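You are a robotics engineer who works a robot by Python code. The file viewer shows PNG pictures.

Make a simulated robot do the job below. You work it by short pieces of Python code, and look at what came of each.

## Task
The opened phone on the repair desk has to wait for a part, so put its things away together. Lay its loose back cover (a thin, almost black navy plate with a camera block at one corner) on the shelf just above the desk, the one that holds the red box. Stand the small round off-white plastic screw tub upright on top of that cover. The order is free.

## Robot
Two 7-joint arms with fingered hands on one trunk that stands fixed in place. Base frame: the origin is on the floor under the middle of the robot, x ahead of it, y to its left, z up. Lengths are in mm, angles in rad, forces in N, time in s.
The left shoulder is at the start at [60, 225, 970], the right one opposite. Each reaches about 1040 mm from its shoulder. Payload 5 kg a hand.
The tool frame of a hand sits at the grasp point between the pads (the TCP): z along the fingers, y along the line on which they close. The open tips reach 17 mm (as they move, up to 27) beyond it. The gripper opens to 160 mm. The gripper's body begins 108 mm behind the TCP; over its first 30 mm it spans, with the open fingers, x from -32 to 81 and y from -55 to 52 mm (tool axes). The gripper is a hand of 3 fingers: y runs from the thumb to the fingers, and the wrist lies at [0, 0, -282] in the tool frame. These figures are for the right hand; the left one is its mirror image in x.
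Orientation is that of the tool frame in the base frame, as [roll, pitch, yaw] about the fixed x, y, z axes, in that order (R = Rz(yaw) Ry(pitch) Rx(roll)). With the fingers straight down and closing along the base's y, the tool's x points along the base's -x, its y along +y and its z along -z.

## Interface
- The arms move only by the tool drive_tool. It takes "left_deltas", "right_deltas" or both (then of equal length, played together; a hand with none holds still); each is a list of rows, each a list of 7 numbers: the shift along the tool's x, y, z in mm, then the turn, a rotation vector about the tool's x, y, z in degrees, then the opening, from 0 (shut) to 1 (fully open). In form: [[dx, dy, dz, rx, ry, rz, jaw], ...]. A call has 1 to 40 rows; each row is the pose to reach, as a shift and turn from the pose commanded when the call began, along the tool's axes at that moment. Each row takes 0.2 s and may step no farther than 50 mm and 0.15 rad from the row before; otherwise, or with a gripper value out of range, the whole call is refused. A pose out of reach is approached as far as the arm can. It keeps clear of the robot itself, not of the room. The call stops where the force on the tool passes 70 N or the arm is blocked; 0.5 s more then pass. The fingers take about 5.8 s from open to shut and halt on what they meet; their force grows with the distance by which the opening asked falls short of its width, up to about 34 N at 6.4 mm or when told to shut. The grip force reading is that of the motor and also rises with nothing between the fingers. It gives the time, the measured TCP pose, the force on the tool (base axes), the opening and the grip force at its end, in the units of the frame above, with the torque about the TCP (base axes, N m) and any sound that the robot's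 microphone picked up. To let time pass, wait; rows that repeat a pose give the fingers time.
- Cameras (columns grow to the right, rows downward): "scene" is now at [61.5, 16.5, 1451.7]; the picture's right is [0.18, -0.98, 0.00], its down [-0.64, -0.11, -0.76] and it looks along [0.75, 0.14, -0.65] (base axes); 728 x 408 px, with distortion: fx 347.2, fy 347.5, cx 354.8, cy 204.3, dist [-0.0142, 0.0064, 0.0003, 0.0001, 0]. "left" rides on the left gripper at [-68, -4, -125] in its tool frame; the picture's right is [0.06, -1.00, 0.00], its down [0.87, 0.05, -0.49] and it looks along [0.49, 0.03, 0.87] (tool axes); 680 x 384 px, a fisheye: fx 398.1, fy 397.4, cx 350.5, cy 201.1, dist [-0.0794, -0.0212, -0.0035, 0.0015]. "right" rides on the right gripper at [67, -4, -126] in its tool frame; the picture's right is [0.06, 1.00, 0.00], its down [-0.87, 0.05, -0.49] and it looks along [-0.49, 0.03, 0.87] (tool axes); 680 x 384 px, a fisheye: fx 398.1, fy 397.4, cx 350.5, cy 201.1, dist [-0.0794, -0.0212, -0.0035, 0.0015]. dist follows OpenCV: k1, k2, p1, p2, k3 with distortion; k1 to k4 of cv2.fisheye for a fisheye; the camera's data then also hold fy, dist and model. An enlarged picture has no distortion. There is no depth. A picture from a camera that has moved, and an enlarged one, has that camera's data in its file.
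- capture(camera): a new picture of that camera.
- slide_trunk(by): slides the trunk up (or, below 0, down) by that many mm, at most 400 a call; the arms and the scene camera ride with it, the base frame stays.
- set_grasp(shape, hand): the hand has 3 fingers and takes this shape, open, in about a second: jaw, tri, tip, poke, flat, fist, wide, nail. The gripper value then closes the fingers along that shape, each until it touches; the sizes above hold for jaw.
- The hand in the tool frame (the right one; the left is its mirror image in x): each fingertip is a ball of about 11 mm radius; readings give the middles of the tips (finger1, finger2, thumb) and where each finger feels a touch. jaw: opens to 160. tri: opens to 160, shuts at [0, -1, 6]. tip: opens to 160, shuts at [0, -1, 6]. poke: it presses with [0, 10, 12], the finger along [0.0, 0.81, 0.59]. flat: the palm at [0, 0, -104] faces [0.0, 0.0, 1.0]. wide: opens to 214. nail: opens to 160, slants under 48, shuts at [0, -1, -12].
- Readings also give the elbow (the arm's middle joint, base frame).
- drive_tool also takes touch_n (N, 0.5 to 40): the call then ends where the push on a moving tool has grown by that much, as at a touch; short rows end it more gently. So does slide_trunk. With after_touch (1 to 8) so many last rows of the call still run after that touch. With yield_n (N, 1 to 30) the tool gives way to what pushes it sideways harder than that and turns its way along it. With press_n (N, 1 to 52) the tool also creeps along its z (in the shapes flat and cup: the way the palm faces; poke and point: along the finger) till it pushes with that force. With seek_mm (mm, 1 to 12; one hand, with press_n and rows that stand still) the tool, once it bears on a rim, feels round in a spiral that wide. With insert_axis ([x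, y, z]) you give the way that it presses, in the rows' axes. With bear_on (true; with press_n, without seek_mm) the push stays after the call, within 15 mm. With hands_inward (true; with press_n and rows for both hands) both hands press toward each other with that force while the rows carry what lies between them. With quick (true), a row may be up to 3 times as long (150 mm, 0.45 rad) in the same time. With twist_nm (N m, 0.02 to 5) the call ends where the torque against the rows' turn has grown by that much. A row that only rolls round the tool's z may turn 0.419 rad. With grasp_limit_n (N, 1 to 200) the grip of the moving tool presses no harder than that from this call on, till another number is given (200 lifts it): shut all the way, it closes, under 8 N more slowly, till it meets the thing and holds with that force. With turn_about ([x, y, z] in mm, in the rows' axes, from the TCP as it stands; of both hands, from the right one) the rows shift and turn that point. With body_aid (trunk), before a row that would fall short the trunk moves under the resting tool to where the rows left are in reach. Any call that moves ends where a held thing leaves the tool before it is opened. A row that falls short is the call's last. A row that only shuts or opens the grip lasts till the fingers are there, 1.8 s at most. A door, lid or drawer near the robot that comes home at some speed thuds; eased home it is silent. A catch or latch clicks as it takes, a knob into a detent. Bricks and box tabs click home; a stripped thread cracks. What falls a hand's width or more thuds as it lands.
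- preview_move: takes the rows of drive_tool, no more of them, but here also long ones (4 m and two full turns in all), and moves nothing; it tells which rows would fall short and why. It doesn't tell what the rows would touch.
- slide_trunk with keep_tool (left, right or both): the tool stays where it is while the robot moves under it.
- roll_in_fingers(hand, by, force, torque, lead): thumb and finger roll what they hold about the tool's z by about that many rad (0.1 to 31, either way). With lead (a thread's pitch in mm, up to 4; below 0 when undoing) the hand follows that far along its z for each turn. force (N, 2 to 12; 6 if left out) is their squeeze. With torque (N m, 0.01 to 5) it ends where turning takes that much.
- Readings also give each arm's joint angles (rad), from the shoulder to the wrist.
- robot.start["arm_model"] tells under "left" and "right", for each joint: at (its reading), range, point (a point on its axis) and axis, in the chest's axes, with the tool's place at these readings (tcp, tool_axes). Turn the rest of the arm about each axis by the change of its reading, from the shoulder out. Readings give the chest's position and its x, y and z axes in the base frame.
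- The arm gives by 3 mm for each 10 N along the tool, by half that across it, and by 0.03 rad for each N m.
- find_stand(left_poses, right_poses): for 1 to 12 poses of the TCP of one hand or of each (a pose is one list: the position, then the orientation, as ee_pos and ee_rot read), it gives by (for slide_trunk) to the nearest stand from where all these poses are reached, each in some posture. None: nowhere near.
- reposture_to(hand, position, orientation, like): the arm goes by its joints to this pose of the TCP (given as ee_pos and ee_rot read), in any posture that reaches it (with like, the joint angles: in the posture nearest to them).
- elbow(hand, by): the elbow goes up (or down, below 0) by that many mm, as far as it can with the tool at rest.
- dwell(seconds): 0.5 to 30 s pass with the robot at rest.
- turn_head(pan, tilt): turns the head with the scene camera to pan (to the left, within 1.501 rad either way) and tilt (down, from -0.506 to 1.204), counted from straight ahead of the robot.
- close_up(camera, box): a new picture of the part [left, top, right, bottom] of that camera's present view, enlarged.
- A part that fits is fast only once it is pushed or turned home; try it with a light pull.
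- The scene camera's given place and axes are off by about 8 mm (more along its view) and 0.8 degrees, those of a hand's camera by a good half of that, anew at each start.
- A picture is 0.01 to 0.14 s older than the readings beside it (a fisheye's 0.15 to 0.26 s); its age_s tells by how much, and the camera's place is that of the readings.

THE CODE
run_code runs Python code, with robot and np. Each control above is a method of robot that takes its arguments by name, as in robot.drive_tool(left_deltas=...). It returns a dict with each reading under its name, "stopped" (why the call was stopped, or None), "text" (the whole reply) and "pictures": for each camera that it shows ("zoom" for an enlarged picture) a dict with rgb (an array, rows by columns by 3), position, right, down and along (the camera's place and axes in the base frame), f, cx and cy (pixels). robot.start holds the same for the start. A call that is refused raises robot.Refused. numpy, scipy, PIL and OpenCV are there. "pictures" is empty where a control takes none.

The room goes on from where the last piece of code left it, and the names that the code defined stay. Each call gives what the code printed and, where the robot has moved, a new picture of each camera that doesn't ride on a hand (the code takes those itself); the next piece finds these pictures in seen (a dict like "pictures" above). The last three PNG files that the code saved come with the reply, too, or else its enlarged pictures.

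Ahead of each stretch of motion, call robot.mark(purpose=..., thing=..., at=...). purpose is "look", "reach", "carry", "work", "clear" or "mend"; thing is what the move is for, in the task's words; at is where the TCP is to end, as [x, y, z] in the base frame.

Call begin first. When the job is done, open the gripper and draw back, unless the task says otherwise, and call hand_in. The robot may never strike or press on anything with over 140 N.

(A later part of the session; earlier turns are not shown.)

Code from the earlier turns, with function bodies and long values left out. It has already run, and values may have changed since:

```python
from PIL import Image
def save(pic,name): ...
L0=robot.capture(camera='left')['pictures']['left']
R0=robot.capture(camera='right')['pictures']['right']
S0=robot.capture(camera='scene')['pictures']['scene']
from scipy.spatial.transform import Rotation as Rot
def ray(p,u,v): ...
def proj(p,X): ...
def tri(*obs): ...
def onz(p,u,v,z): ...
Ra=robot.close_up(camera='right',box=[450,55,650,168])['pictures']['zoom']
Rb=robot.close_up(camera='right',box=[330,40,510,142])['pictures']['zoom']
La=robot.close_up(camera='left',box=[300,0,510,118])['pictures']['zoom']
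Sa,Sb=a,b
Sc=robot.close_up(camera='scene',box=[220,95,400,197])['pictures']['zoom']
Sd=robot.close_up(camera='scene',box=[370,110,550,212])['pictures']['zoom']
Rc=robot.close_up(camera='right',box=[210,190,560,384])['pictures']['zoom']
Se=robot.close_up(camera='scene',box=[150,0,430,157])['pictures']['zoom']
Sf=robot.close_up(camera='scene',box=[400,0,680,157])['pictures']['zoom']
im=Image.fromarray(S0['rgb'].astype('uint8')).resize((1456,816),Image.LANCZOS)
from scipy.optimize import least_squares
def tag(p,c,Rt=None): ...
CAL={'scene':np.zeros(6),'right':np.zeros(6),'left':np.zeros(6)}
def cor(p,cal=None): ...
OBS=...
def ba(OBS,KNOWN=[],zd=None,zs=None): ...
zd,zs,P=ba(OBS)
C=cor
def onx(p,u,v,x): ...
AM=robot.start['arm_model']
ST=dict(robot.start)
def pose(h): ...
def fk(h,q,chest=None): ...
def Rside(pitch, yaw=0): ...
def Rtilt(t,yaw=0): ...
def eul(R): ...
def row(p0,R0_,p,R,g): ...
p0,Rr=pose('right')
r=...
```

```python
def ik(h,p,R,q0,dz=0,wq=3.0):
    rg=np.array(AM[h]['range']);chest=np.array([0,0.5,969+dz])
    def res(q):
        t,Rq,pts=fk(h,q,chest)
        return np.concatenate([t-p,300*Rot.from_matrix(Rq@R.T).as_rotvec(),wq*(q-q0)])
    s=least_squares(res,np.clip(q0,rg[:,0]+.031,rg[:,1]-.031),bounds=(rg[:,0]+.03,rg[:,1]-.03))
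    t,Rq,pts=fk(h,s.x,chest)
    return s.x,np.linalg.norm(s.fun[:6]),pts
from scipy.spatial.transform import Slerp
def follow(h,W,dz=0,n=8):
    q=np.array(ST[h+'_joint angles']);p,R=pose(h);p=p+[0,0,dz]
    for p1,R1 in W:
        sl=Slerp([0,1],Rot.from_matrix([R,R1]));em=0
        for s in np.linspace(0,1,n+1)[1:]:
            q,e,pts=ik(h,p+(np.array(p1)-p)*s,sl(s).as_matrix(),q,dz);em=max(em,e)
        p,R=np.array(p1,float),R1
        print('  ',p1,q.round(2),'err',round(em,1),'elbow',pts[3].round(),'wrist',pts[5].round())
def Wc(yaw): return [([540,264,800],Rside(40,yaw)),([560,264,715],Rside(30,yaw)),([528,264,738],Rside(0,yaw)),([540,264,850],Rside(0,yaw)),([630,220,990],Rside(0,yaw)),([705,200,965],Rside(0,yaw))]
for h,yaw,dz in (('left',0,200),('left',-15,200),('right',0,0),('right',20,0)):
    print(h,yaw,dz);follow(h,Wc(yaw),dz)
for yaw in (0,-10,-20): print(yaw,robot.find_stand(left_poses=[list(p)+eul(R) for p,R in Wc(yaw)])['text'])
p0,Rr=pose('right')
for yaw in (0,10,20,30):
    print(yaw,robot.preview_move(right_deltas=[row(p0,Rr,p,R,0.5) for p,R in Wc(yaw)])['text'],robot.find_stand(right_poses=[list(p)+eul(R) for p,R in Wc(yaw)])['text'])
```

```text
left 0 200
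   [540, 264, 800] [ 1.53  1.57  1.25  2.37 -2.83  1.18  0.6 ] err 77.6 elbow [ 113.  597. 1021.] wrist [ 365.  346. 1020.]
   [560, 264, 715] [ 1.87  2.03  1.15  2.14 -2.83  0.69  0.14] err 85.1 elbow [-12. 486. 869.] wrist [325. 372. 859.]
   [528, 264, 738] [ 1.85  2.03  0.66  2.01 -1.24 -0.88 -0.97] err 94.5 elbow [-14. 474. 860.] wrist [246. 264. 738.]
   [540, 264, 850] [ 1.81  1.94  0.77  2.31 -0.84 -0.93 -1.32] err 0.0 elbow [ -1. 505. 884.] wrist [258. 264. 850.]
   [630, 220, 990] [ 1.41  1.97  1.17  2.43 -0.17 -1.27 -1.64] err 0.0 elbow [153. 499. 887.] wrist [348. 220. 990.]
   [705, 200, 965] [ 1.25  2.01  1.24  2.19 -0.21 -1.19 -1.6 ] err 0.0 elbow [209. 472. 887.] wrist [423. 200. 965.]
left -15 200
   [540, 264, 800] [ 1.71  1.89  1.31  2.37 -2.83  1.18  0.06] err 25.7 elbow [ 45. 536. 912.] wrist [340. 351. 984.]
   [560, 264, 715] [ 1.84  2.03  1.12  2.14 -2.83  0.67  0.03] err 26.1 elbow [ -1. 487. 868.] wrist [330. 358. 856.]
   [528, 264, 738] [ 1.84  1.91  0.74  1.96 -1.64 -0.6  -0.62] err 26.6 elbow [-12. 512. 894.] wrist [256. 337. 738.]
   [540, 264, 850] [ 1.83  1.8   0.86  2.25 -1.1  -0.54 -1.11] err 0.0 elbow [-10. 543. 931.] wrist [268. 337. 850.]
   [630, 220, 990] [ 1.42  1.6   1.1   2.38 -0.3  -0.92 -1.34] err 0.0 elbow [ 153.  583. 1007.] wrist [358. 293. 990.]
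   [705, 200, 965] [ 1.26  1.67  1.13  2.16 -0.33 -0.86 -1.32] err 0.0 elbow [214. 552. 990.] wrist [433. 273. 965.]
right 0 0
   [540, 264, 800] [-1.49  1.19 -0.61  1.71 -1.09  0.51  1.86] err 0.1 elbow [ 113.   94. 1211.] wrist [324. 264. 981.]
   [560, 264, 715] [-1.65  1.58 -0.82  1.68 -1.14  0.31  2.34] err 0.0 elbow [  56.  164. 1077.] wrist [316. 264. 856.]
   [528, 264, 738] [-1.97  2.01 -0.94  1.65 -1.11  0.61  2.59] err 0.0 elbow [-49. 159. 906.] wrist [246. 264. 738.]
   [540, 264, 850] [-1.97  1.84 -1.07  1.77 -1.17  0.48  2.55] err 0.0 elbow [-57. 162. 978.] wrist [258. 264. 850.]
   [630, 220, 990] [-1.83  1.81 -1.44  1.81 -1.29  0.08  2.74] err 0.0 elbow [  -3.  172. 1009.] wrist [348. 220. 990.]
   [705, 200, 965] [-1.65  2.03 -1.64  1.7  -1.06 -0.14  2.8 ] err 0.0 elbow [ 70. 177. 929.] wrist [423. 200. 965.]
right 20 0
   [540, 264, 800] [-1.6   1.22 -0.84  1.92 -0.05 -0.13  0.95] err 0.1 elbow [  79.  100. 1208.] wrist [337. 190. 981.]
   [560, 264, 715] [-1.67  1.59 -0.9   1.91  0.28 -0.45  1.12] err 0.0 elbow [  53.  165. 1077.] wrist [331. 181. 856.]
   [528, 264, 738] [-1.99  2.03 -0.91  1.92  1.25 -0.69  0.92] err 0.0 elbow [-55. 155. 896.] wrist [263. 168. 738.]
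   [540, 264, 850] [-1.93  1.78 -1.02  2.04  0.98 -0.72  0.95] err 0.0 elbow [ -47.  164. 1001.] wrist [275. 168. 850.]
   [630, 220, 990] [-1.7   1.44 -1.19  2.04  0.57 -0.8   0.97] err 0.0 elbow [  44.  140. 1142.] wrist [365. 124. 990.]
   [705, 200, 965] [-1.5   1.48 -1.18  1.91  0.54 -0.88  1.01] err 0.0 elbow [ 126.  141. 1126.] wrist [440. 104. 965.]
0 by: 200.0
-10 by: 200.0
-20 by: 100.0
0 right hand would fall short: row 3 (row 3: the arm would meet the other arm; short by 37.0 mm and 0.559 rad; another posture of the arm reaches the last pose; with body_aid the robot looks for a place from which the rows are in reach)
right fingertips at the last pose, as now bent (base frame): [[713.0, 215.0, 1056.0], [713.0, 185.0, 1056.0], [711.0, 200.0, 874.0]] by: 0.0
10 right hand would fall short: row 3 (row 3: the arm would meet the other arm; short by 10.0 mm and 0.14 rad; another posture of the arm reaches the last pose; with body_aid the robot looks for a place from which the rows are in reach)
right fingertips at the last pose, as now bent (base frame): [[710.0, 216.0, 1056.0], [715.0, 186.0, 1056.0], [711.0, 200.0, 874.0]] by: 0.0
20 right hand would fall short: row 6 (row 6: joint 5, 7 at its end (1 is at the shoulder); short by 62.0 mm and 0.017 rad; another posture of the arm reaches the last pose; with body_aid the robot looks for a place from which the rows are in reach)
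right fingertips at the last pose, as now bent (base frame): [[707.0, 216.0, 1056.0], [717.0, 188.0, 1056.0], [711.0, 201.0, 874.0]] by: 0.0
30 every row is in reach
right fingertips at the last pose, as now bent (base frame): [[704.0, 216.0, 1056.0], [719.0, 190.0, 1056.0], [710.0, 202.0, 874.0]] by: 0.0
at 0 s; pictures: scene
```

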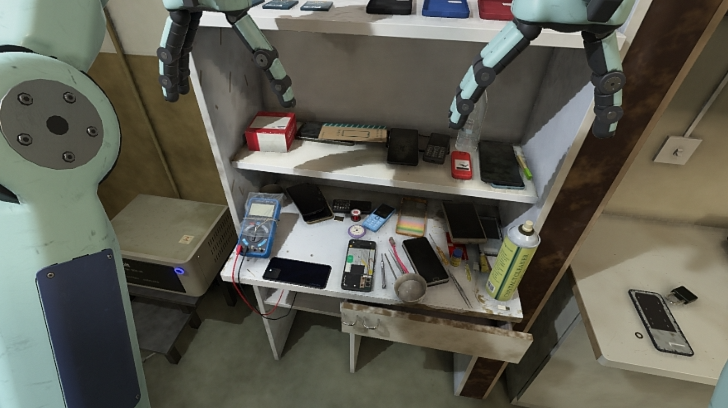

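```python
p0,Rr=pose('left')
def Wc(yaw,y0): return [([520,264,800],Rside(35,y0)),([560,264,715],Rside(25,y0)),([528,264,738],Rside(0,yaw)),([540,264,850],Rside(0,yaw)),([630,220,990],Rside(0,yaw)),([705,200,965],Rside(0,yaw)),([690,200,950],Rside(25,yaw)),([740,200,950],Rside(25,yaw)),([600,400,1000],Rside(25,yaw))]
for dz in (0,100,150,200):
  for yaw,y0 in ((0,0),(-10,-10),(-10,-20),(-15,-15),(-20,-20),(-25,-25)):
    r=robot.preview_move(left_deltas=[row(p0,Rr,np.array(p)-[0,0,dz],R,0.5) for p,R in Wc(yaw,y0)])
    print(dz,yaw,y0,r['text'].split('\n')[0][:170])
```

```text
0 0 0 left hand would fall short: row 1, 2, 3, 4, 5, 6, 7 (row 1: joint 4 at its end (1 is at the shoulder); short by 92.0 mm and 0.384 rad; another posture of the arm reaches 
0 -10 -10 left hand would fall short: row 1, 2, 3, 4, 5, 6, 7 (row 1: joint 4 at its end (1 is at the shoulder); short by 94.0 mm and 0.419 rad; another posture of the arm reaches 
0 -10 -20 left hand would fall short: row 1, 2, 3, 4, 5, 6, 7 (row 1: joint 4, 5 at its end (1 is at the shoulder); short by 89.0 mm and 0.419 rad; another posture of the arm reach
0 -15 -15 left hand would fall short: row 1, 2, 3, 4, 5, 6, 7 (row 1: joint 4 at its end (1 is at the shoulder); short by 92.0 mm and 0.419 rad; another posture of the arm reaches 
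0 -20 -20 left hand would fall short: row 1, 2, 3, 4, 5, 6, 7 (row 1: joint 4, 5 at its end (1 is at the shoulder); short by 89.0 mm and 0.419 rad; another posture of the arm reach
0 -25 -25 left hand would fall short: row 1, 2, 3, 4, 5, 6 (row 1: joint 4 at its end (1 is at the shoulder); short by 75.0 mm and 0.367 rad; another posture of the arm reaches the
100 0 0 left hand would fall short: row 1, 2, 3, 4, 5, 6, 7, 8, 9 (row 1: joint 4 at its end (1 is at the shoulder); short by 145.0 mm and 0.489 rad; another posture of the arm r
100 -10 -10 left hand would fall short: row 1, 2, 3, 4, 5, 6, 7, 8, 9 (row 1: joint 4 at its end (1 is at the shoulder); short by 150.0 mm and 0.541 rad; another posture of the arm r
100 -10 -20 left hand would fall short: row 1, 2, 3, 4, 5, 6, 7, 8, 9 (row 1: joint 4 at its end (1 is at the shoulder); short by 148.0 mm and 0.559 rad; another posture of the arm r
100 -15 -15 left hand would fall short: row 1, 2, 3, 4, 5, 6, 7 (row 1: joint 4 at its end (1 is at the shoulder); short by 150.0 mm and 0.576 rad; another posture of the arm reaches
100 -20 -20 left hand would fall short: row 1, 2, 3, 4, 5, 6, 7 (row 1: joint 4 at its end (1 is at the shoulder); short by 148.0 mm and 0.559 rad; another posture of the arm reaches
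100 -25 -25 left hand would fall short: row 1, 2, 3, 4, 5 (row 1: joint 4, 5 at its end (1 is at the shoulder); short by 149.0 mm and 0.611 rad; another posture of the arm reaches th
150 0 0 left hand would fall short: row 1, 2, 3, 4, 5, 6, 7, 8, 9 (row 1: joint 4 at its end (1 is at the shoulder); short by 171.0 mm and 0.524 rad; another posture of the arm r
150 -10 -10 left hand would fall short: row 1, 2, 3, 4, 5, 6, 7, 8, 9 (row 1: joint 4 at its end (1 is at the shoulder); short by 177.0 mm and 0.576 rad; another posture of the arm r
150 -10 -20 left hand would fall short: row 1, 2, 3, 4, 5, 6, 7, 8, 9 (row 1: joint 4 at its end (1 is at the shoulder); short by 177.0 mm and 0.628 rad; another posture of the arm r
150 -15 -15 left hand would fall short: row 1, 2, 3, 4, 5, 6, 7, 8, 9 (row 1: joint 4 at its end (1 is at the shoulder); short by 177.0 mm and 0.611 rad; another posture of the arm r
150 -20 -20 left hand would fall short: row 1, 2, 3, 4, 5, 6, 7 (row 1: joint 4 at its end (1 is at the shoulder); short by 177.0 mm and 0.628 rad; another posture of the arm reaches
150 -25 -25 left hand would fall short: row 1, 2, 3 (row 1: joint 4, 5 at its end (1 is at the shoulder); short by 173.0 mm and 0.646 rad; another posture of the arm reaches the last
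200 0 0 left hand would fall short: row 1, 2, 3, 4, 5, 6, 7, 8, 9 (row 1: joint 4 at its end (1 is at the shoulder); short by 194.0 mm and 0.559 rad; another posture of the arm r
200 -10 -10 left hand would fall short: row 1, 2, 3, 4, 5, 6, 7, 8, 9 (row 1: joint 4 at its end (1 is at the shoulder); short by 206.0 mm and 0.628 rad; another posture of the arm r
200 -10 -20 left hand would fall short: row 1, 2, 3, 4, 5, 6, 7, 8, 9 (row 1: joint 4 at its end (1 is at the shoulder); short by 203.0 mm and 0.663 rad; another posture of the arm r
200 -15 -15 left hand would fall short: row 1, 2, 3, 4, 5, 6, 7, 8, 9 (row 1: joint 4 at its end (1 is at the shoulder); short by 203.0 mm and 0.646 rad; another posture of the arm r
200 -20 -20 left hand would fall short: row 1, 2, 3, 4, 5, 6, 7, 8, 9 (row 1: joint 4 at its end (1 is at the shoulder); short by 203.0 mm and 0.663 rad; another posture of the arm r
200 -25 -25 left hand would fall short: row 1, 2, 3, 4, 5, 6 (row 1: joint 4, 5 at its end (1 is at the shoulder); short by 200.0 mm and 0.681 rad; another posture of the arm reaches
at 0 s; pictures: scene
```

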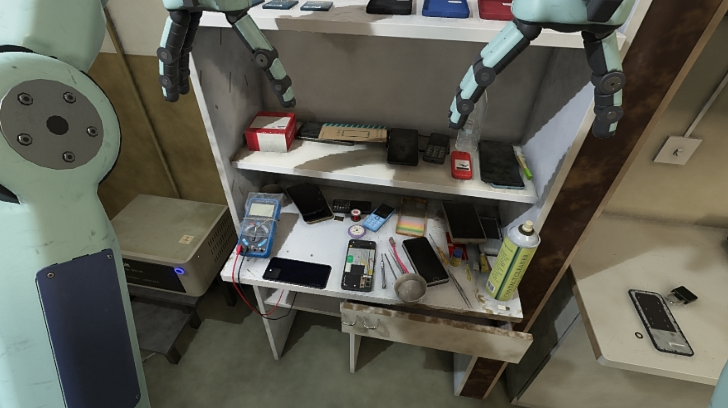

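```python
rng=np.random.default_rng(0)
def sols(h,p,R,dz,n=60):
    rg=np.array(AM[h]['range']);out=[]
    for i in range(n):
        q0=rng.uniform(rg[:,0],rg[:,1]);q,e,pts=ik(h,np.array(p,float),R,q0,dz,wq=0.05)
        if e<1: out.append((np.minimum(q-rg[:,0],rg[:,1]-q).min(),q,pts))
    return sorted(out,key=lambda a:a[1][0])
for dz,yaw in ((0,-25),(120,-15)):
    print('dz',dz,yaw)
    for m,q,pts in sols('left',[528,264,738],Rside(0,yaw),dz,50): print(round(m,2),q.round(2),pts[3].round())
```

```text
dz 0 -25
0.03 [-1.72 -1.15 -2.54  2.39 -1.   -1.08 -0.45] [140. 621. 967.]
0.14 [-1.52 -1.33 -2.32  2.39 -1.09 -0.75 -0.66] [ 67. 623. 900.]
0.03 [-1.42 -1.44 -2.23  2.39 -1.11 -0.57 -0.8 ] [ 30. 613. 860.]
0.03 [ 0.22  1.15 -0.61  2.39  0.88  2.83  1.61] [ 426.  369. 1058.]
0.03 [ 0.22  1.15 -0.61  2.39  0.28 -2.83  1.01] [ 426.  369. 1058.]
0.17 [ 0.34  1.09 -0.49  2.39  1.09  2.52  1.8 ] [ 405.  410. 1067.]
0.17 [ 0.36  1.08 -0.46  2.39 -0.1  -2.47  0.61] [ 401.  417. 1068.]
0.17 [ 0.48  1.04 -0.35  2.39 -0.29 -2.27  0.41] [ 378.  453. 1070.]
0.17 [ 0.61  1.   -0.21  2.39 -0.45 -2.08  0.24] [ 350.  488. 1069.]
0.17 [ 0.82  0.99  0.    2.39 -0.64 -1.82  0.03] [ 303.  535. 1058.]
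0.17 [ 1.01  1.    0.2   2.39 -0.77 -1.59 -0.13] [ 256.  571. 1039.]
0.17 [ 1.24  1.07  0.43  2.39 -0.91 -1.32 -0.31] [ 194.  604. 1005.]
0.17 [ 1.37  1.12  0.56  2.39 -0.97 -1.15 -0.41] [156. 617. 979.]
0.17 [ 1.54  1.25  0.74  2.39 -1.06 -0.89 -0.57] [ 96. 625. 929.]
0.17 [1.64 1.34 0.83 2.39 1.67 0.73 2.09] [ 61. 622. 895.]
0.17 [ 1.7   1.41  0.89  2.39 -1.11 -0.62 -0.76] [ 39. 616. 871.]
0.17 [ 1.74  1.46  0.93  2.39 -1.1  -0.54 -0.82] [ 25. 610. 853.]
0.17 [ 1.88  1.68  1.08  2.39 -0.86 -0.24 -1.33] [-27. 569. 777.]
0.17 [1.91 1.74 1.11 2.39 2.48 0.17 1.39] [-38. 555. 757.]
0.03 [1.93 1.79 1.14 2.39 2.83 0.14 1.04] [-45. 543. 744.]
0.17 [ 1.94  1.8   1.15  2.39 -0.09 -0.14 -2.19] [-47. 539. 739.]
0.17 [ 1.95  1.83  1.16  2.39  0.17 -0.14 -2.46] [-50. 532. 731.]
0.17 [ 1.96  1.84  1.16  2.39  0.24 -0.14 -2.53] [-51. 530. 729.]
0.17 [ 1.96  1.84  1.16  2.39  0.26 -0.14 -2.55] [-51. 529. 728.]
0.17 [ 1.96  1.84  1.16  2.39  0.3  -0.14 -2.59] [-51. 528. 727.]
0.17 [ 1.96  1.85  1.17  2.39  0.33 -0.15 -2.62] [-52. 527. 726.]
0.03 [ 1.96  1.85  1.17  2.39 -2.83  0.15  0.39] [-53. 526. 724.]
0.03 [ 1.96  1.85  1.17  2.39 -2.83  0.15  0.39] [-53. 526. 724.]
0.03 [ 1.98  1.89  1.19  2.39  0.68 -0.17 -2.97] [-57. 515. 713.]
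0.03 [ 1.98  1.89  1.19  2.39  0.68 -0.17 -2.97] [-57. 515. 713.]
dz 120 -15
0.03 [ 0.43  1.43 -0.36  2.19  1.04  2.83  1.45] [ 420.  403. 1046.]
0.03 [ 0.43  1.43 -0.36  2.19  1.04  2.83  1.45] [ 420.  403. 1046.]
0.03 [ 0.43  1.43 -0.36  2.19  1.04  2.83  1.45] [ 420.  403. 1046.]
0.29 [ 0.54  1.4  -0.27  2.19  0.12 -2.57  0.54] [ 400.  438. 1047.]
0.38 [ 0.62  1.37 -0.2   2.19 -0.06 -2.41  0.35] [ 381.  466. 1045.]
0.38 [ 0.69  1.36 -0.14  2.19 -0.18 -2.29  0.23] [ 365.  486. 1042.]
0.38 [0.95 1.36 0.08 2.19 1.38 1.91 1.78] [ 296.  546. 1023.]
0.38 [ 1.1   1.38  0.21  2.19 -0.69 -1.7  -0.29] [ 248.  572. 1004.]
0.38 [ 1.12  1.38  0.22  2.19 -0.7  -1.68 -0.3 ] [ 244.  574. 1003.]
0.38 [ 1.26  1.42  0.34  2.19 -0.83 -1.48 -0.44] [196. 590. 981.]
0.38 [1.28 1.43 0.36 2.19 1.46 1.44 1.85] [187. 591. 976.]
0.38 [ 1.33  1.45  0.4   2.19 -0.9  -1.38 -0.5 ] [170. 594. 968.]
0.38 [ 1.38  1.47  0.45  2.19 -0.94 -1.3  -0.55] [151. 596. 958.]
0.38 [ 1.58  1.59  0.6   2.19 -1.09 -1.01 -0.71] [ 80. 589. 916.]
0.38 [ 1.58  1.59  0.61  2.19 -1.1  -1.   -0.72] [ 77. 589. 914.]
0.38 [ 1.6   1.6   0.62  2.19 -1.11 -0.97 -0.73] [ 71. 587. 910.]
0.38 [1.62 1.62 0.63 2.19 1.52 0.94 1.89] [ 63. 585. 905.]
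0.3 [1.79 1.76 0.76 2.19 1.56 0.66 1.91] [  2. 553. 861.]
at 0 s; pictures: none, as the robot has not moved
```

```python
def zoom(cam,box): return tag(robot.close_up(camera=cam,box=[int(v) for v in box])['pictures']['zoom'],cam)
def cap(cam): return tag(robot.capture(camera=cam)['pictures'][cam],cam)
Sg=zoom('scene',[215,245,365,330]);Rg=zoom('right',[535,55,645,120]);Lb=zoom('left',[490,0,600,62])
save(Sg,'a.png');save(Rg,'b.png');save(Lb,'c.png')
```

```text
at 0 s; pictures: a.png, b.png, c.png
```

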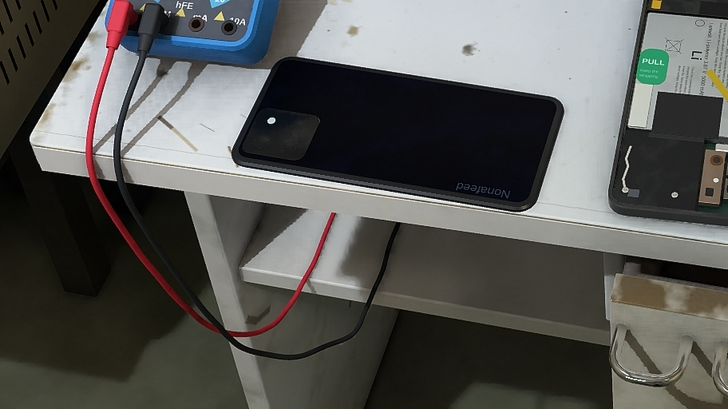

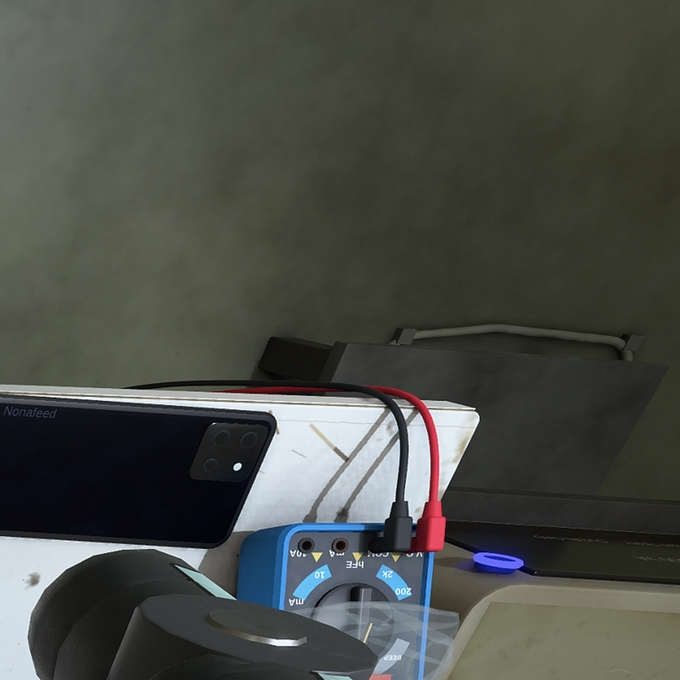

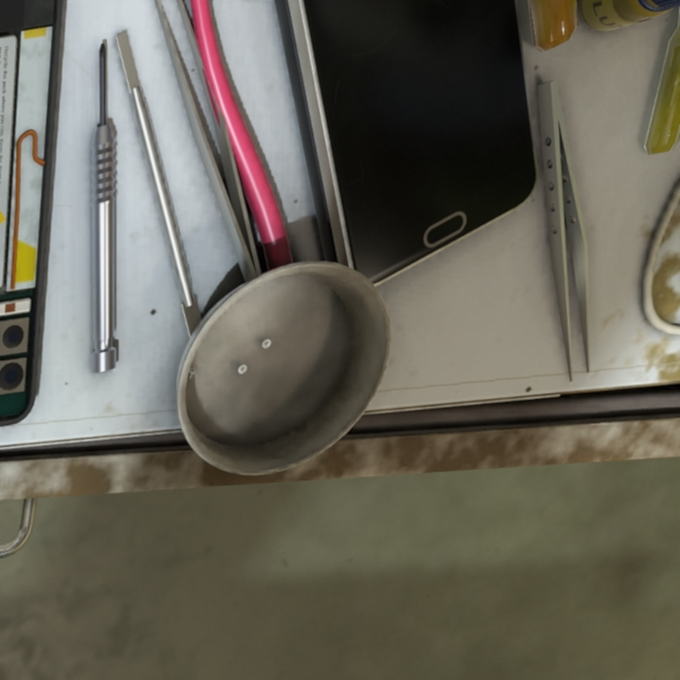

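```python
OBS['ts1'].append((Lb,242,369));OBS['ts2'].append((Lb,266.5,343.5));OBS['D_dot1'].append((Lb,528,389));OBS['D_dot2'].append((Lb,153,312))
OBS['flash']+= [(Rg,237,466.5),(Sg,271,120.5)]
OBS['D_corner']=[(Sg,31,143),(Rg,477,409)]
zd,zs,P=ba(OBS)
def fitcircle(obs,x0):
    def res(x): return [np.linalg.norm((lambda o,d:o+d*(x[2]-o[2])/d[2])(*ray(C(p),u,v))[:2]-x[:2])-x[3] for p,u,v in obs]
    s=least_squares(res,x0);return s.x.round(1),np.round(s.fun,1)
RIM=[(Sb,*t) for t in [(238,222),(437,215),(340,136),(335,309)]]+[(Rb,*t) for t in [(214,338),(381,330),(305,246),(290,425)]]+[(Lb,*t) for t in [(177,395),(390,330),(315,262),(245,474)]]
print(fitcircle(RIM,[575,-15,775,36]))
# leads
def curve3(p1,pts1,p2,pts2):
    pts2=np.array(pts2,float);dense=np.concatenate([np.linspace(pts2[i],pts2[i+1],30) for i in range(len(pts2)-1)])
    for u,v in pts1:
        best=min((tri((C(p1),u,v),(C(p2),*q)) for q in dense),key=lambda t:t[1][0]);print((u,v),best)
curve3(Sg,[(118,170),(170,260),(240,345),(290,357),(355,332),(380,275),(398,225)],Rg,[(403,500),(400,415),(350,387),(240,381),(130,386),(0,392)])
print('desk edge',onz(C(La),0,326,zd),onz(C(La),400,287,zd),onz(C(Sa),0,237,zd),onz(C(Sa),727,341,zd), onx(C(Sa),0,266,545),onx(C(Sa),727,371,550))
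print('cover La',[onz(C(La),u,v,zd+2) for u,v in [(57,145),(384,123),(378,288),(70,307)]])
Sh=zoom('scene',[300,262,345,292]);Si=zoom('scene',[255,255,300,287]);save(Sh,'a.png');save(Si,'b.png')
```

```text
cost 11.340306493731157 {'scene': array([-3.35,  3.69,  7.42, -0.28, -0.06, -0.5 ]), 'right': array([-1.51,  0.38,  3.03, -0.06,  0.1 ,  0.28]), 'left': array([ 0.15,  3.4 , -3.19, -0.18,  0.38,  0.15])} desk 739.0 6.5 shelf 961.6 5.1
flash [577.7 330.  742.8] [3.  3.5 6.5]
scr1 [568.  110.6 747.7] [2.8 2.4 6.3]
scr2 [566.4 135.9 746.9] [2.8 2.5 6.3]
scr3 [710.6 140.1 746.6] [3.7 2.8 6.9]
fl2 [580.9  91.6 747.1] [2.9 2.4 6.3]
D_stain [649.  242.2 738.9] [3.2 3.  6.5]
ts1 [574.1 -15.9 749. ] [2.9 2.5 6.3]
ts2 [583.  -22.8 750.9] [2.9 2.5 6.3]
D_dot1 [ 557.8 -145.6  739. ] [2.9 3.1 6.5]
D_dot2 [597.3  21.3 739. ] [2.9 2.4 6.4]
S_spot [752.9  16.  961.6] [4.2 2.5 5.1]
S_corner [ 721.3 -272.2  961.6] [4.2 4.  5.1]
rd1 [ 750.6 -108.8  980.5] [4.8 2.8 5.3]
rd2 [ 849.1 -112.3  975.9] [6.5 3.  6.1]
guard [940.1  90.7 983.6] [6.9 3.  5.8]
D_corner [541.9 449.4 739. ] [3.1 4.5 6.5]
(array([573.4, -22. , 769.6,  39.4]), array([-0.2, -0. ,  2.3,  1.4, -1.5, -2.5,  0. , -0.4,  2.6,  1.4, -2. ,
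       -1.1]))
(118, 170) (array([542.9, 403.9, 727.1]), [0.1, 0.1])
(170, 260) (array([547.5, 394.3, 642.1]), [0.1, 0.1])
(240, 345) (array([573.7, 385.1, 515.7]), [0.0, 0.0])
(290, 357) (array([578.9, 356.7, 503.3]), [0.5, 0.5])
(355, 332) (array([573.3, 305.7, 555.7]), [0.5, 0.5])
(380, 275) (array([558.5, 274.5, 644.3]), [0.3, 0.3])
(398, 225) (array([546.5, 252.9, 713.1]), [0.4, 0.4])
desk edge [543.  382.2 739. ] [548.1 168.  739. ] [542.8 372.6 739. ] [549.3  68.7 739. ] [545.  378.5 714.8] [550.   68.  717.5]
cover La [array([624. , 342.4, 741. ]), array([622.9, 180. , 741. ]), array([548.6, 180. , 741. ]), array([550. , 343.5, 741. ])]
at 0 s; pictures: a.png, b.png
```

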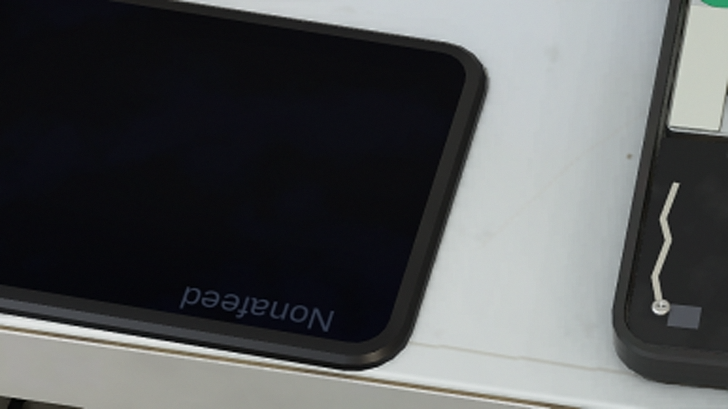

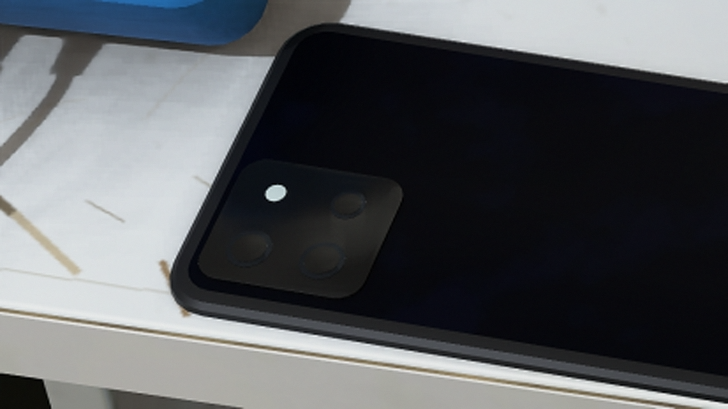

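```python
def wrist(p,R): return np.array(p,float)-282*R[:,2]
def arc(p0,R0_,p1,R1,ctrl,n,rs=lambda s:s,ease=True):
    w0,w1=wrist(p0,R0_),wrist(p1,R1);sl=Slerp([0,1],Rot.from_matrix([R0_,R1]));out=[]
    for s in np.linspace(0,1,n+1)[1:]:
        if ease: s=0.5*s+0.5*(3*s*s-2*s**3)
        w=(1-s)**2*w0+2*s*(1-s)*np.array(ctrl)+s*s*w1;R=sl(min(1,rs(s))).as_matrix();out.append((w+282*R[:,2],R))
    return out
p0,Rr=pose('left')
for dz in (120,170,210):
  for yaw in (0,-10,-15):
    A=arc(p0+[0,0,dz],Rr,[505,262,760],Rside(20,yaw),[480,480,1100],12)
    W=A+[([575,255,725],Rside(15,yaw)),([528,255,740],Rside(0,yaw)),([580,255,850],Rside(0,yaw)),([630,220,985],Rside(0,yaw)),([705,200,965],Rside(0,yaw)),([720,200,945],Rside(10,yaw)),([760,200,945],Rside(10,yaw)),([660,220,960],Rside(10,yaw)),([580,420,960],Rside(10,yaw))]
    r=robot.preview_move(left_deltas=[row(p0,Rr,np.array(p)-[0,0,dz],R,0.5) for p,R in W])
    print(dz,yaw,r['text'].split('\n')[0][:200])
print([p.round().tolist() for p,R in A])
```

```text
120 0 every row is in reach
120 -10 every row is in reach
120 -15 every row is in reach
170 0 every row is in reach
170 -10 every row is in reach
170 -15 every row is in reach
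210 0 every row is in reach
210 -10 every row is in reach
210 -15 every row is in reach
[[550.0, 333.0, 1378.0], [563.0, 366.0, 1300.0], [578.0, 399.0, 1215.0], [592.0, 425.0, 1128.0], [603.0, 440.0, 1047.0], [608.0, 441.0, 975.0], [606.0, 428.0, 914.0], [595.0, 403.0, 864.0], [577.0, 369.0, 825.0], [553.0, 330.0, 796.0], [527.0, 293.0, 774.0], [505.0, 262.0, 760.0]]
at 0 s; pictures: scene
```

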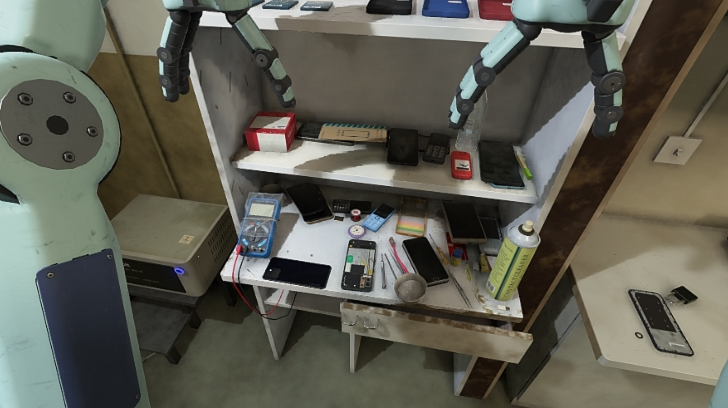

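```python
def upd(r):
    ST.update({k:v for k,v in r.items() if k!='pictures'});return r
def brief(r,h):
    p,R=pose(h);tips=np.array(ST[h+'_fingertips'])@R.T+p
    print('t',r['t'],'stop',r['stopped'],'pos',p,'rot',ST[h+'_ee_rot'],'F',ST[h+'_wrist_force'],'w',ST[h+'_grip_width'],'ff',ST[h+'_finger_force'])
    print('  tips',tips.round(1).tolist(),'q',ST[h+'_joint angles'],'chest',ST['chest position'])
    for l in r['text'].split('\n'):
        if not any(l.startswith(k) for k in robot.start.keys() if k!='t') and not l.startswith('t:'): print('  >',l)
robot.mark(purpose='reach',thing='back cover',at=[505,255,760])
r=upd(robot.slide_trunk(by=180,keep_tool='both'));print(r['text'])
p0,Rr=pose('left')
for ctrl in ([380,470,1080],[400,430,1050],[360,500,1050]):
    yaw=0
    A=arc(p0,Rr,[500,255,765],Rside(18,yaw),ctrl,14)
    W=A+[([575,255,725],Rside(15,yaw)),([528,255,740],Rside(0,yaw)),([580,255,850],Rside(0,yaw)),([630,220,985],Rside(0,yaw)),([705,200,965],Rside(0,yaw)),([720,200,945],Rside(10,yaw)),([760,200,945],Rside(10,yaw)),([660,220,960],Rside(10,yaw)),([580,420,960],Rside(10,yaw))]
    r=robot.preview_move(left_deltas=[row(p0,Rr,np.array(p),R,0.5) for p,R in W])
    print(ctrl,r['text'].split('\n')[0][:200]);print([p.round().tolist() for p,R in A]);print([round(np.linalg.norm(wrist(p,R)-[60,225,1150])) for p,R in A])
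```

```text
t: 3.0
left_ee_pos: [541.9, 303.6, 1230.2]
left_ee_rot: [3.141, 0.002, 3.14]
left_wrist_force: [0.5, 0.3, -0.2]
left_moment: [0.0, 0.0, 0.0]
left_grip_width: 159.8
left_finger_force: 0.0
left_shape: jaw
left_fingertips: [[-14.9, 90.7, 5.6], [15.3, 91.0, 6.5], [0.2, -92.4, 4.7]]
left_joint angles: [-0.199, 0.227, -0.117, 1.494, -0.866, 1.756, 1.155]
left_elbow: [187.5, 335.7, 1517.9]
right_ee_pos: [516.7, -126.9, 1241.8]
right_ee_rot: [3.141, -0.002, -3.14]
right_wrist_force: [-0.3, 0.1, -0.5]
right_moment: [0.03, 0.0, 0.01]
right_grip_width: 159.9
right_finger_force: 0.1
right_shape: jaw
right_fingertips: [[15.0, 90.3, 6.6], [-14.9, 90.6, 5.6], [-0.1, -92.2, 4.5]]
right_joint angles: [-0.433, 0.3, 0.021, 1.536, -0.871, 1.773, -1.607]
right_elbow: [199.4, -286.5, 1520.3]
trunk travel left (down, up): [-538.0, 52.0]
chest position: [-0.7, -1.1, 1149.6]
chest axes: [[1.0, 0.0, -0.0001], [0.0, 1.0, 0.0], [0.0001, 0.0, 1.0]]
head pan, tilt: [0.178, 0.702]
[380, 470, 1080] every row is in reach
[[540.0, 329.0, 1194.0], [539.0, 358.0, 1149.0], [539.0, 388.0, 1100.0], [539.0, 415.0, 1049.0], [541.0, 436.0, 999.0], [542.0, 448.0, 953.0], [543.0, 449.0, 911.0], [543.0, 439.0, 876.0], [540.0, 419.0, 846.0], [535.0, 390.0, 821.0], [527.0, 356.0, 801.0], [518.0, 319.0, 786.0], [509.0, 284.0, 774.0], [500.0, 255.0, 765.0]]
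[577, 540, 499, 457, 418, 384, 357, 337, 325, 321, 323, 329, 337, 345]
[400, 430, 1050] every row is in reach
[[542.0, 325.0, 1191.0], [542.0, 351.0, 1144.0], [544.0, 377.0, 1091.0], [547.0, 401.0, 1038.0], [549.0, 418.0, 986.0], [552.0, 428.0, 938.0], [553.0, 429.0, 896.0], [553.0, 420.0, 861.0], [549.0, 401.0, 832.0], [542.0, 375.0, 810.0], [533.0, 345.0, 793.0], [522.0, 312.0, 780.0], [510.0, 281.0, 771.0], [500.0, 255.0, 765.0]]
[576, 539, 497, 456, 418, 385, 359, 342, 332, 328, 329, 334, 339, 345]
[360, 500, 1050] every row is in reach
[[539.0, 331.0, 1191.0], [535.0, 363.0, 1144.0], [533.0, 396.0, 1091.0], [532.0, 426.0, 1038.0], [532.0, 449.0, 986.0], [533.0, 462.0, 938.0], [533.0, 464.0, 896.0], [533.0, 454.0, 861.0], [531.0, 432.0, 832.0], [527.0, 401.0, 810.0], [522.0, 364.0, 793.0], [515.0, 324.0, 780.0], [507.0, 287.0, 771.0], [500.0, 255.0, 765.0]]
[575, 535, 492, 450, 412, 380, 356, 339, 329, 326, 327, 332, 339, 345]
at 3 s; pictures: scene
```

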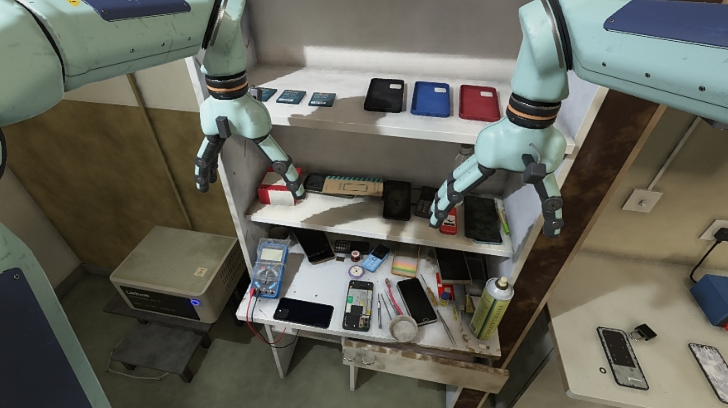

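```python
S1=cap('scene');print(S1['position'],S1['along'])
Ta=zoom('scene',[260,65,430,160]);Tb=zoom('scene',[265,270,435,365]);Tc=zoom('scene',[370,170,550,271])
save(Ta,'a.png');save(Tb,'b.png');save(Tc,'c.png')
```

```text
[  61.5   16.4 1630.5] [ 0.7514  0.1354 -0.6458]
at 3 s; pictures: a.png, b.png, c.png
```

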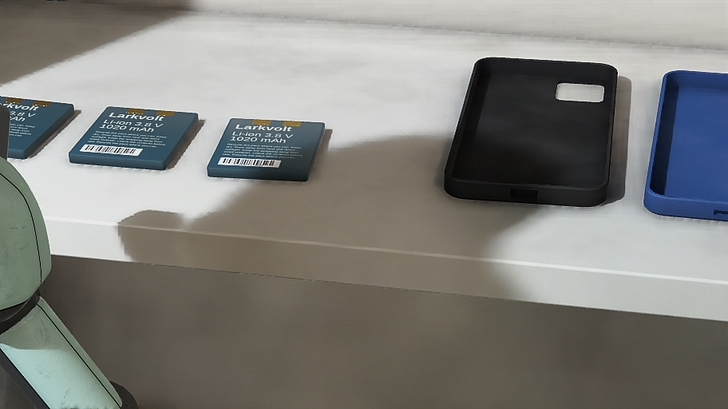

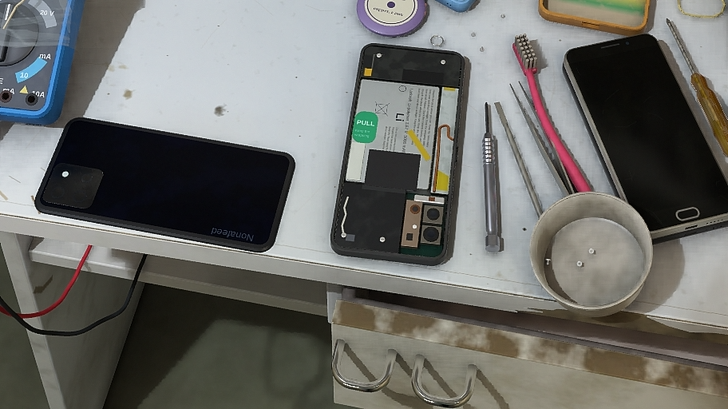

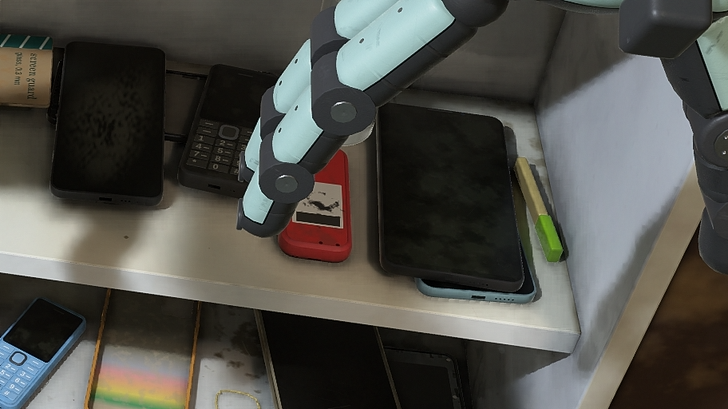

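```python
for n,o in {'flash':(Tb,65,173.5),'scr1':(Tb,382.5,239),'scr2':(Tb,343.5,235.5),'scr3':(Tb,379.5,56),'fl2':(Tb,415,226),'D_stain':(Tb,219,111),'ts1':(Tb,580,264),'ts2':(Tb,591.5,251),'D_dot2':(Tb,522,220),'S_spot':(Tc,126,237),'S_corner':(Tc,580,335),'rd1':(Tc,320.5,241.5),'guard':(Tc,52,37)}.items(): OBS[n].append(o)
OBS['U1']=[(Ta,207,175),(Se,391,28)];OBS['U2']=[(Ta,306,181),(Se,464,31)];OBS['U3']=[(Ta,165,169),(Se,360,26)]
zd,zs,P=ba(OBS)
zu=np.mean([P[k][2] for k in('U1','U2','U3')])
print('upper edge',onz(C(Ta),300,243,zu),onz(C(Ta),727,283,zu),onz(C(Se),400,52,zu))
e=onz(C(Ta),300,243,zu);print(onx(C(Ta),300,279,e[0]))
RIM+=[(Tb,*t) for t in [(529,250),(653,250),(592,192),(590,310)]]
print(fitcircle(RIM,[575,-15,775,36]))
print('drawer corner',tri((C(Tb),336,298),(C(Sg),616,274)),'handle',tri((C(Tb),358,388),(C(Sg),640,381),(C(La),475,367)))
curve3(Tb,[(40,333),(90,325),(125,308),(135,280),(144,257)],Sg,[(118,170),(170,260),(240,345),(290,357),(325,346),(355,332),(380,275),(398,225)])
curve3(Tb,[(30,315),(60,303),(75,277),(90,247)],Sg,[(180,300),(215,330),(245,334),(275,322),(300,290),(320,247),(333,214)])
```

```text
cost 31.394320328998642 {'scene': array([-3.02,  3.51, 10.62, -0.07, -0.06, -0.48]), 'right': array([-0.32,  0.43,  2.94, -0.16,  0.19,  0.31]), 'left': array([ 1.28,  3.73, -3.16, -0.21,  0.49,  0.21])} desk 747.1 3.0 shelf 967.0 3.1
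flash [577.3 327.2 750.7] [2.8 2.4 3.2]
scr1 [567.6 110.2 755. ] [2.7 2.1 3.1]
scr2 [566.1 135.2 754.2] [2.7 2.1 3.1]
scr3 [708.3 139.1 754.9] [3.2 2.4 3.4]
fl2 [580.4  91.4 754.6] [2.7 2.1 3.1]
D_stain [647.5 240.4 747.1] [2.9 2.3 3. ]
ts1 [573.6 -15.  756.2] [2.7 2.1 3. ]
ts2 [582.4 -21.8 758.1] [2.7 2.1 3. ]
D_dot1 [ 557.4 -143.1  747.1] [2.7 2.3 3. ]
D_dot2 [597.1  22.3 747.3] [2.8 2.1 3. ]
S_spot [750.   16.4 967. ] [3.4 2.3 3.1]
S_corner [ 717.6 -268.6  966.9] [3.4 2.7 3.1]
rd1 [ 748.4 -107.3  985.8] [4.  2.4 3.6]
rd2 [ 844.5 -110.5  982. ] [5.4 2.6 4. ]
guard [934.6  90.2 989.7] [5.  2.7 3.6]
D_corner [541.8 445.2 747.2] [3.  2.8 3. ]
U1 [ 727.2  241.3 1307.4] [5.2 2.7 2.8]
U2 [ 731.5  192.  1306.8] [5.2 2.6 2.8]
U3 [ 730.1  264.  1307.2] [5.3 2.8 2.8]
upper edge [ 666.7  179.6 1307.1] [ 666.4  -12.4 1307.1] [ 663.9  215.6 1307.1]
[ 666.7  180.4 1288.9]
(array([572.9, -21. , 776.4,  39.1]), array([-0.5,  0. ,  2.6,  1. , -1.5, -2.6, -0.3, -0.4,  2.2,  1.6, -2. ,
       -1.3, -0. , -1. ,  0.5,  1.7]))
drawer corner (array([545.3, 136.3, 711.7]), [0.1, 0.1]) handle (array([497. , 112.3, 698.4]), [0.7, 1.7, 1.8])
(40, 333) (array([565.7, 372.4, 541.4]), [0.2, 0.2])
(90, 325) (array([625. , 365.8, 444.1]), [0.0, 0.0])
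(125, 308) (array([643.5, 341.2, 446.4]), [0.1, 0.1])
(135, 280) (array([680.4, 347. , 424.1]), [0.0, 0.0])
(144, 257) (array([706.2, 348. , 417.1]), [0.2, 0.2])
(30, 315) (array([602.8, 402.7, 488.8]), [0.1, 0.1])
(60, 303) (array([629.5, 391. , 462.7]), [0.2, 0.2])
(75, 277) (array([671.8, 397.7, 427.4]), [0.0, 0.0])
(90, 247) (array([694.1, 390.1, 440.6]), [0.1, 0.1])
at 3 s; pictures: none, as the robot has not moved
```

```python
CMD={h:pose(h) for h in('left','right')}
def rows_for(h,W):
    p0,R0_=CMD[h];return [row(p0,R0_,p,R,g) for p,R,g in W]
def check(h,W):
    p,R=CMD[h];mx=[0,0]
    for p1,R1,g in W:
        mx=[max(mx[0],np.linalg.norm(np.array(p1)-p)),max(mx[1],Rot.from_matrix(R.T@R1).magnitude())];p,R=np.array(p1,float),R1
    print('rows',len(W),'max step',np.round(mx,3),robot.preview_move(**{h+'_deltas':rows_for(h,W)})['text'].split('\n')[0])
def go(h,W,**kw):
    r=upd(robot.drive_tool(**{h+'_deltas':rows_for(h,W)},**kw))
    CMD[h]=pose(h)
    brief(r,h);print('  asked',np.round(W[-1][0],1));return r
p0,Rr=CMD['left']
A=arc(p0,Rr,[495,262,748],Rside(12,0),[345,490,1080],23)
W=[(p,R,0.35) for p,R in A]
check('left',W)
for i,(p,R) in enumerate(A):
    o=max(56,160-28*0.2*i)/2+11
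    print(p.round(),(p+R@[0,o,14]).round(),(p+R@[0,-o,14]).round(),round(np.linalg.norm(wrist(p,R)-[60,225,1150])))
```

```text
rows 23 max step [36.71   0.107] every row is in reach
[ 540.  320. 1209.] [ 543.  411. 1198.] [ 537.  229. 1193.] 589
[ 537.  338. 1185.] [ 544.  427. 1176.] [ 532.  251. 1166.] 567
[ 535.  358. 1157.] [ 546.  444. 1152.] [ 527.  275. 1135.] 542
[ 534.  378. 1128.] [ 548.  461. 1126.] [ 523.  299. 1102.] 516
[ 532.  399. 1097.] [ 551.  477. 1099.] [ 519.  324. 1068.] 489
[ 531.  418. 1066.] [ 554.  492. 1072.] [ 516.  348. 1034.] 462
[ 531.  434. 1035.] [ 557.  505. 1045.] [514. 370. 999.] 436
[ 531.  448. 1005.] [ 560.  514. 1019.] [513. 390. 966.] 411
[532. 459. 976.] [563. 519. 994.] [513. 406. 933.] 388
[532. 466. 948.] [565. 520. 970.] [513. 419. 903.] 368
[533. 468. 922.] [567. 516. 947.] [515. 427. 875.] 351
[533. 466. 898.] [568. 508. 926.] [516. 431. 850.] 338
[533. 459. 876.] [567. 496. 907.] [517. 430. 827.] 329
[532. 448. 856.] [566. 479. 888.] [519. 424. 807.] 324
[530. 433. 838.] [563. 459. 871.] [519. 414. 789.] 322
[527. 415. 821.] [559. 436. 856.] [519. 400. 773.] 324
[524. 394. 807.] [554. 410. 841.] [519. 383. 760.] 329
[520. 371. 793.] [548. 383. 827.] [517. 363. 749.] 336
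[515. 347. 782.] [541. 356. 815.] [515. 342. 739.] 344
[510. 324. 771.] [534. 330. 804.] [512. 320. 730.] 353
[504. 301. 762.] [528. 305. 796.] [508. 299. 721.] 363
[499. 280. 754.] [522. 282. 789.] [504. 279. 713.] 372
[495. 262. 748.] [517. 262. 783.] [501. 262. 707.] 380
at 3 s; pictures: scene
```

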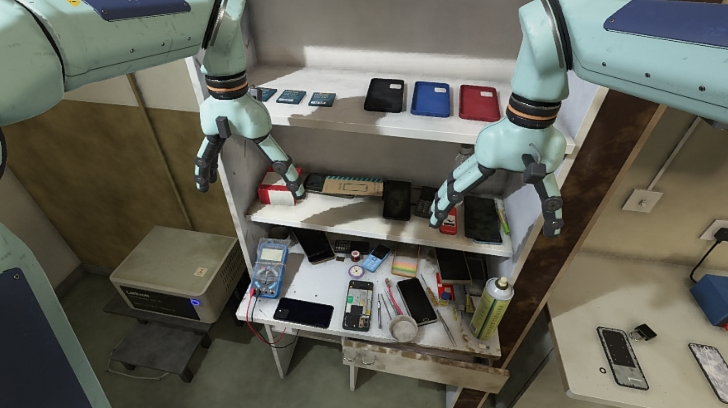

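```python
A=arc(p0,Rr,[488,262,748],Rside(12,0),[310,520,1080],24)
W=[(p,R,0.35) for p,R in A]
check('left',W)
if robot.preview_move(left_deltas=rows_for('left',W))['text'].startswith('every'):
    robot.mark(purpose='reach',thing='back cover',at=[488,262,748])
    r=go('left',W)
    robot.capture(camera='left')
    L1=cap('left');save(L1,'a.png')
    L1z=zoom('left',[230,100,470,300]);save(L1z,'b.png')
    T1=zoom('scene',[235,275,385,360]);save(T1,'c.png')
```

```text
rows 24 max step [36.237  0.103] every row is in reach
t 10.9 stop None pos [487.2 264.1 747.3] rot [1.778, 0.001, 1.576] F [-0.6, -0.5, -0.7] w 55.1 ff 0.0
  tips [[501.2, 249.1, 783.0], [501.4, 279.3, 782.4], [484.2, 264.3, 707.2]] q [0.599, 1.508, -0.127, 2.313, 0.552, -2.714, 0.545] chest [0.3, 0.0, 1151.3]
  > left joints allow a turn about the tool's z of: [3.665, -4.712]
  asked [488. 262. 748.]
at 11 s; pictures: scene, a.png, b.png, c.png
```

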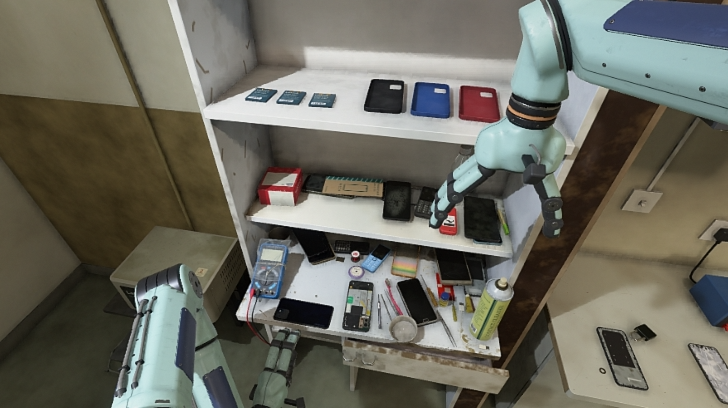

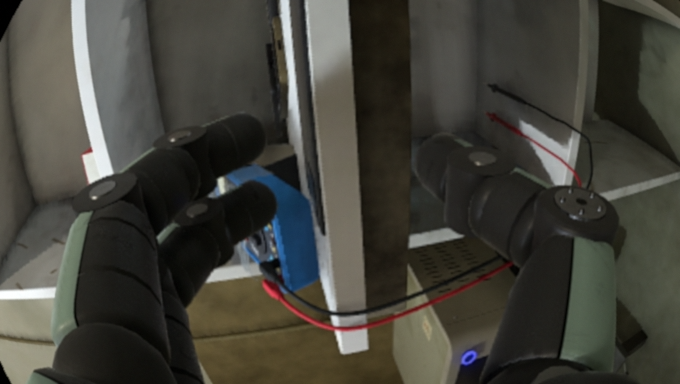

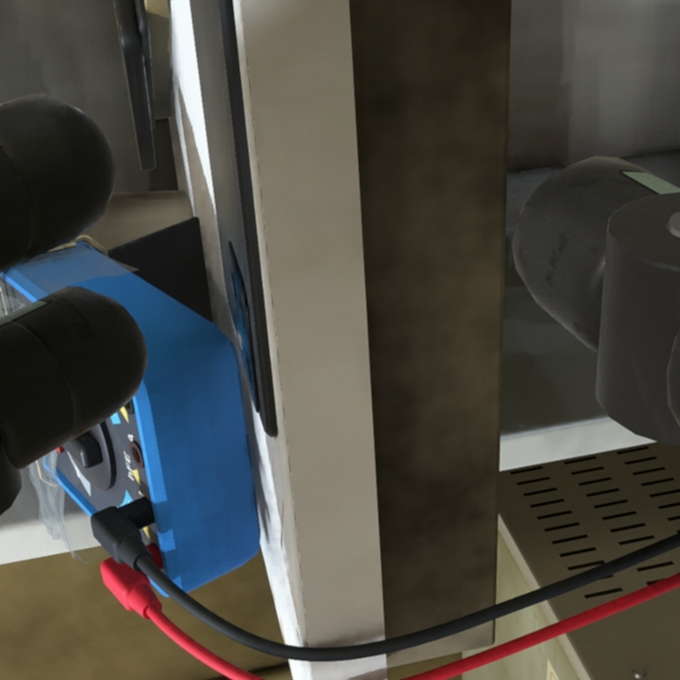

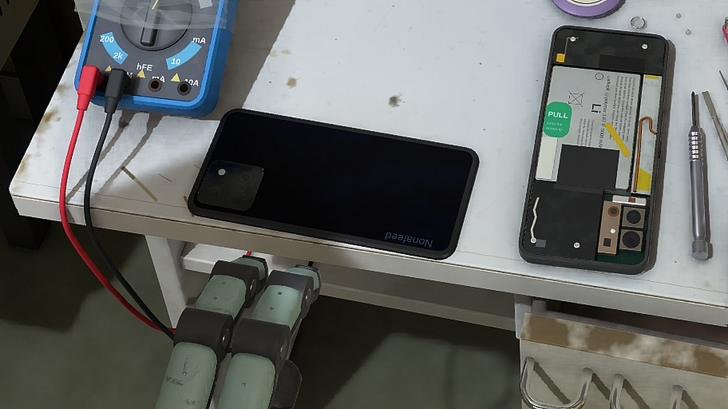

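```python
print(ST['left_fingertips'],ST['left_elbow'],L1['position'])
L1y=zoom('left',[290,260,440,384]);save(L1y,'a.png')
p,R=pose('left');tips=np.array(ST['left_fingertips'])@R.T+p
print('tips in L1z nominal',proj(L1z,tips).round(),'cal',proj(C(L1z),tips).round(),'radius px',[11*L1z['f']/((t-L1z['position'])@L1z['along']) for t in tips])
print('corner pred',proj(C(L1y),P['D_corner']),proj(C(L1),P['D_corner']))
# panel front edge
curve3(L1z,[(505,437),(590,418),(505,470),(640,445)],Sg,[(183,192),(250,408)])
curve3(L1z,[(505,437),(590,418)],Sg,[(210,197),(268,408)])
for x in (570,585,600,620): print(x,onx(C(L1z),495,642,x),onx(C(L1z),508,100,x))
print('edge',onx(C(L1z),250,100,546),onx(C(L1z),358,100,546),onx(C(L1z),297,600,543),onx(C(L1z),383,600,543))
```

```text
[[-15.1, 37.8, 6.3], [15.1, 37.3, 6.7], [0.3, -39.9, 5.3]] [388.0, 439.7, 1058.8] [363.1 195.8 769.8]
tips in L1z nominal [[ 60. 215.]
 [103. 401.]
 [631. 287.]] cal [[ 46. 188.]
 [ 90. 373.]
 [606. 258.]] radius px [np.float64(81.25286181498508), np.float64(73.44136450474011), np.float64(78.85364256152266)]
corner pred [[256.31029371 499.17580611]] [[346.88450212 361.54202319]]
(505, 437) (array([577.7, 377.5, 683.4]), [11.5, 11.5])
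(590, 418) (array([602.6, 395.3, 646.1]), [11.8, 11.8])
(505, 470) (array([574.1, 380.3, 685.3]), [7.1, 7.1])
(640, 445) (array([614.6, 411.4, 623.1]), [5.8, 5.8])
(505, 437) (array([571. , 364.7, 687.4]), [5.3, 5.3])
(590, 418) (array([594.4, 381. , 652. ]), [5.3, 5.3])
570 [570.  430.2 691. ] [570.  268.  690.1]
585 [585.  446.7 685.4] [585.  273.  684.5]
600 [600.  463.2 679.8] [600.  278.  678.9]
620 [620.  485.1 672.4] [620.  284.7 671.4]
edge [546.  253.9 748.6] [546.  256.4 728.6] [543.  372.9 750.3] [543.  378.4 729.7]
at 11 s; pictures: a.png
```

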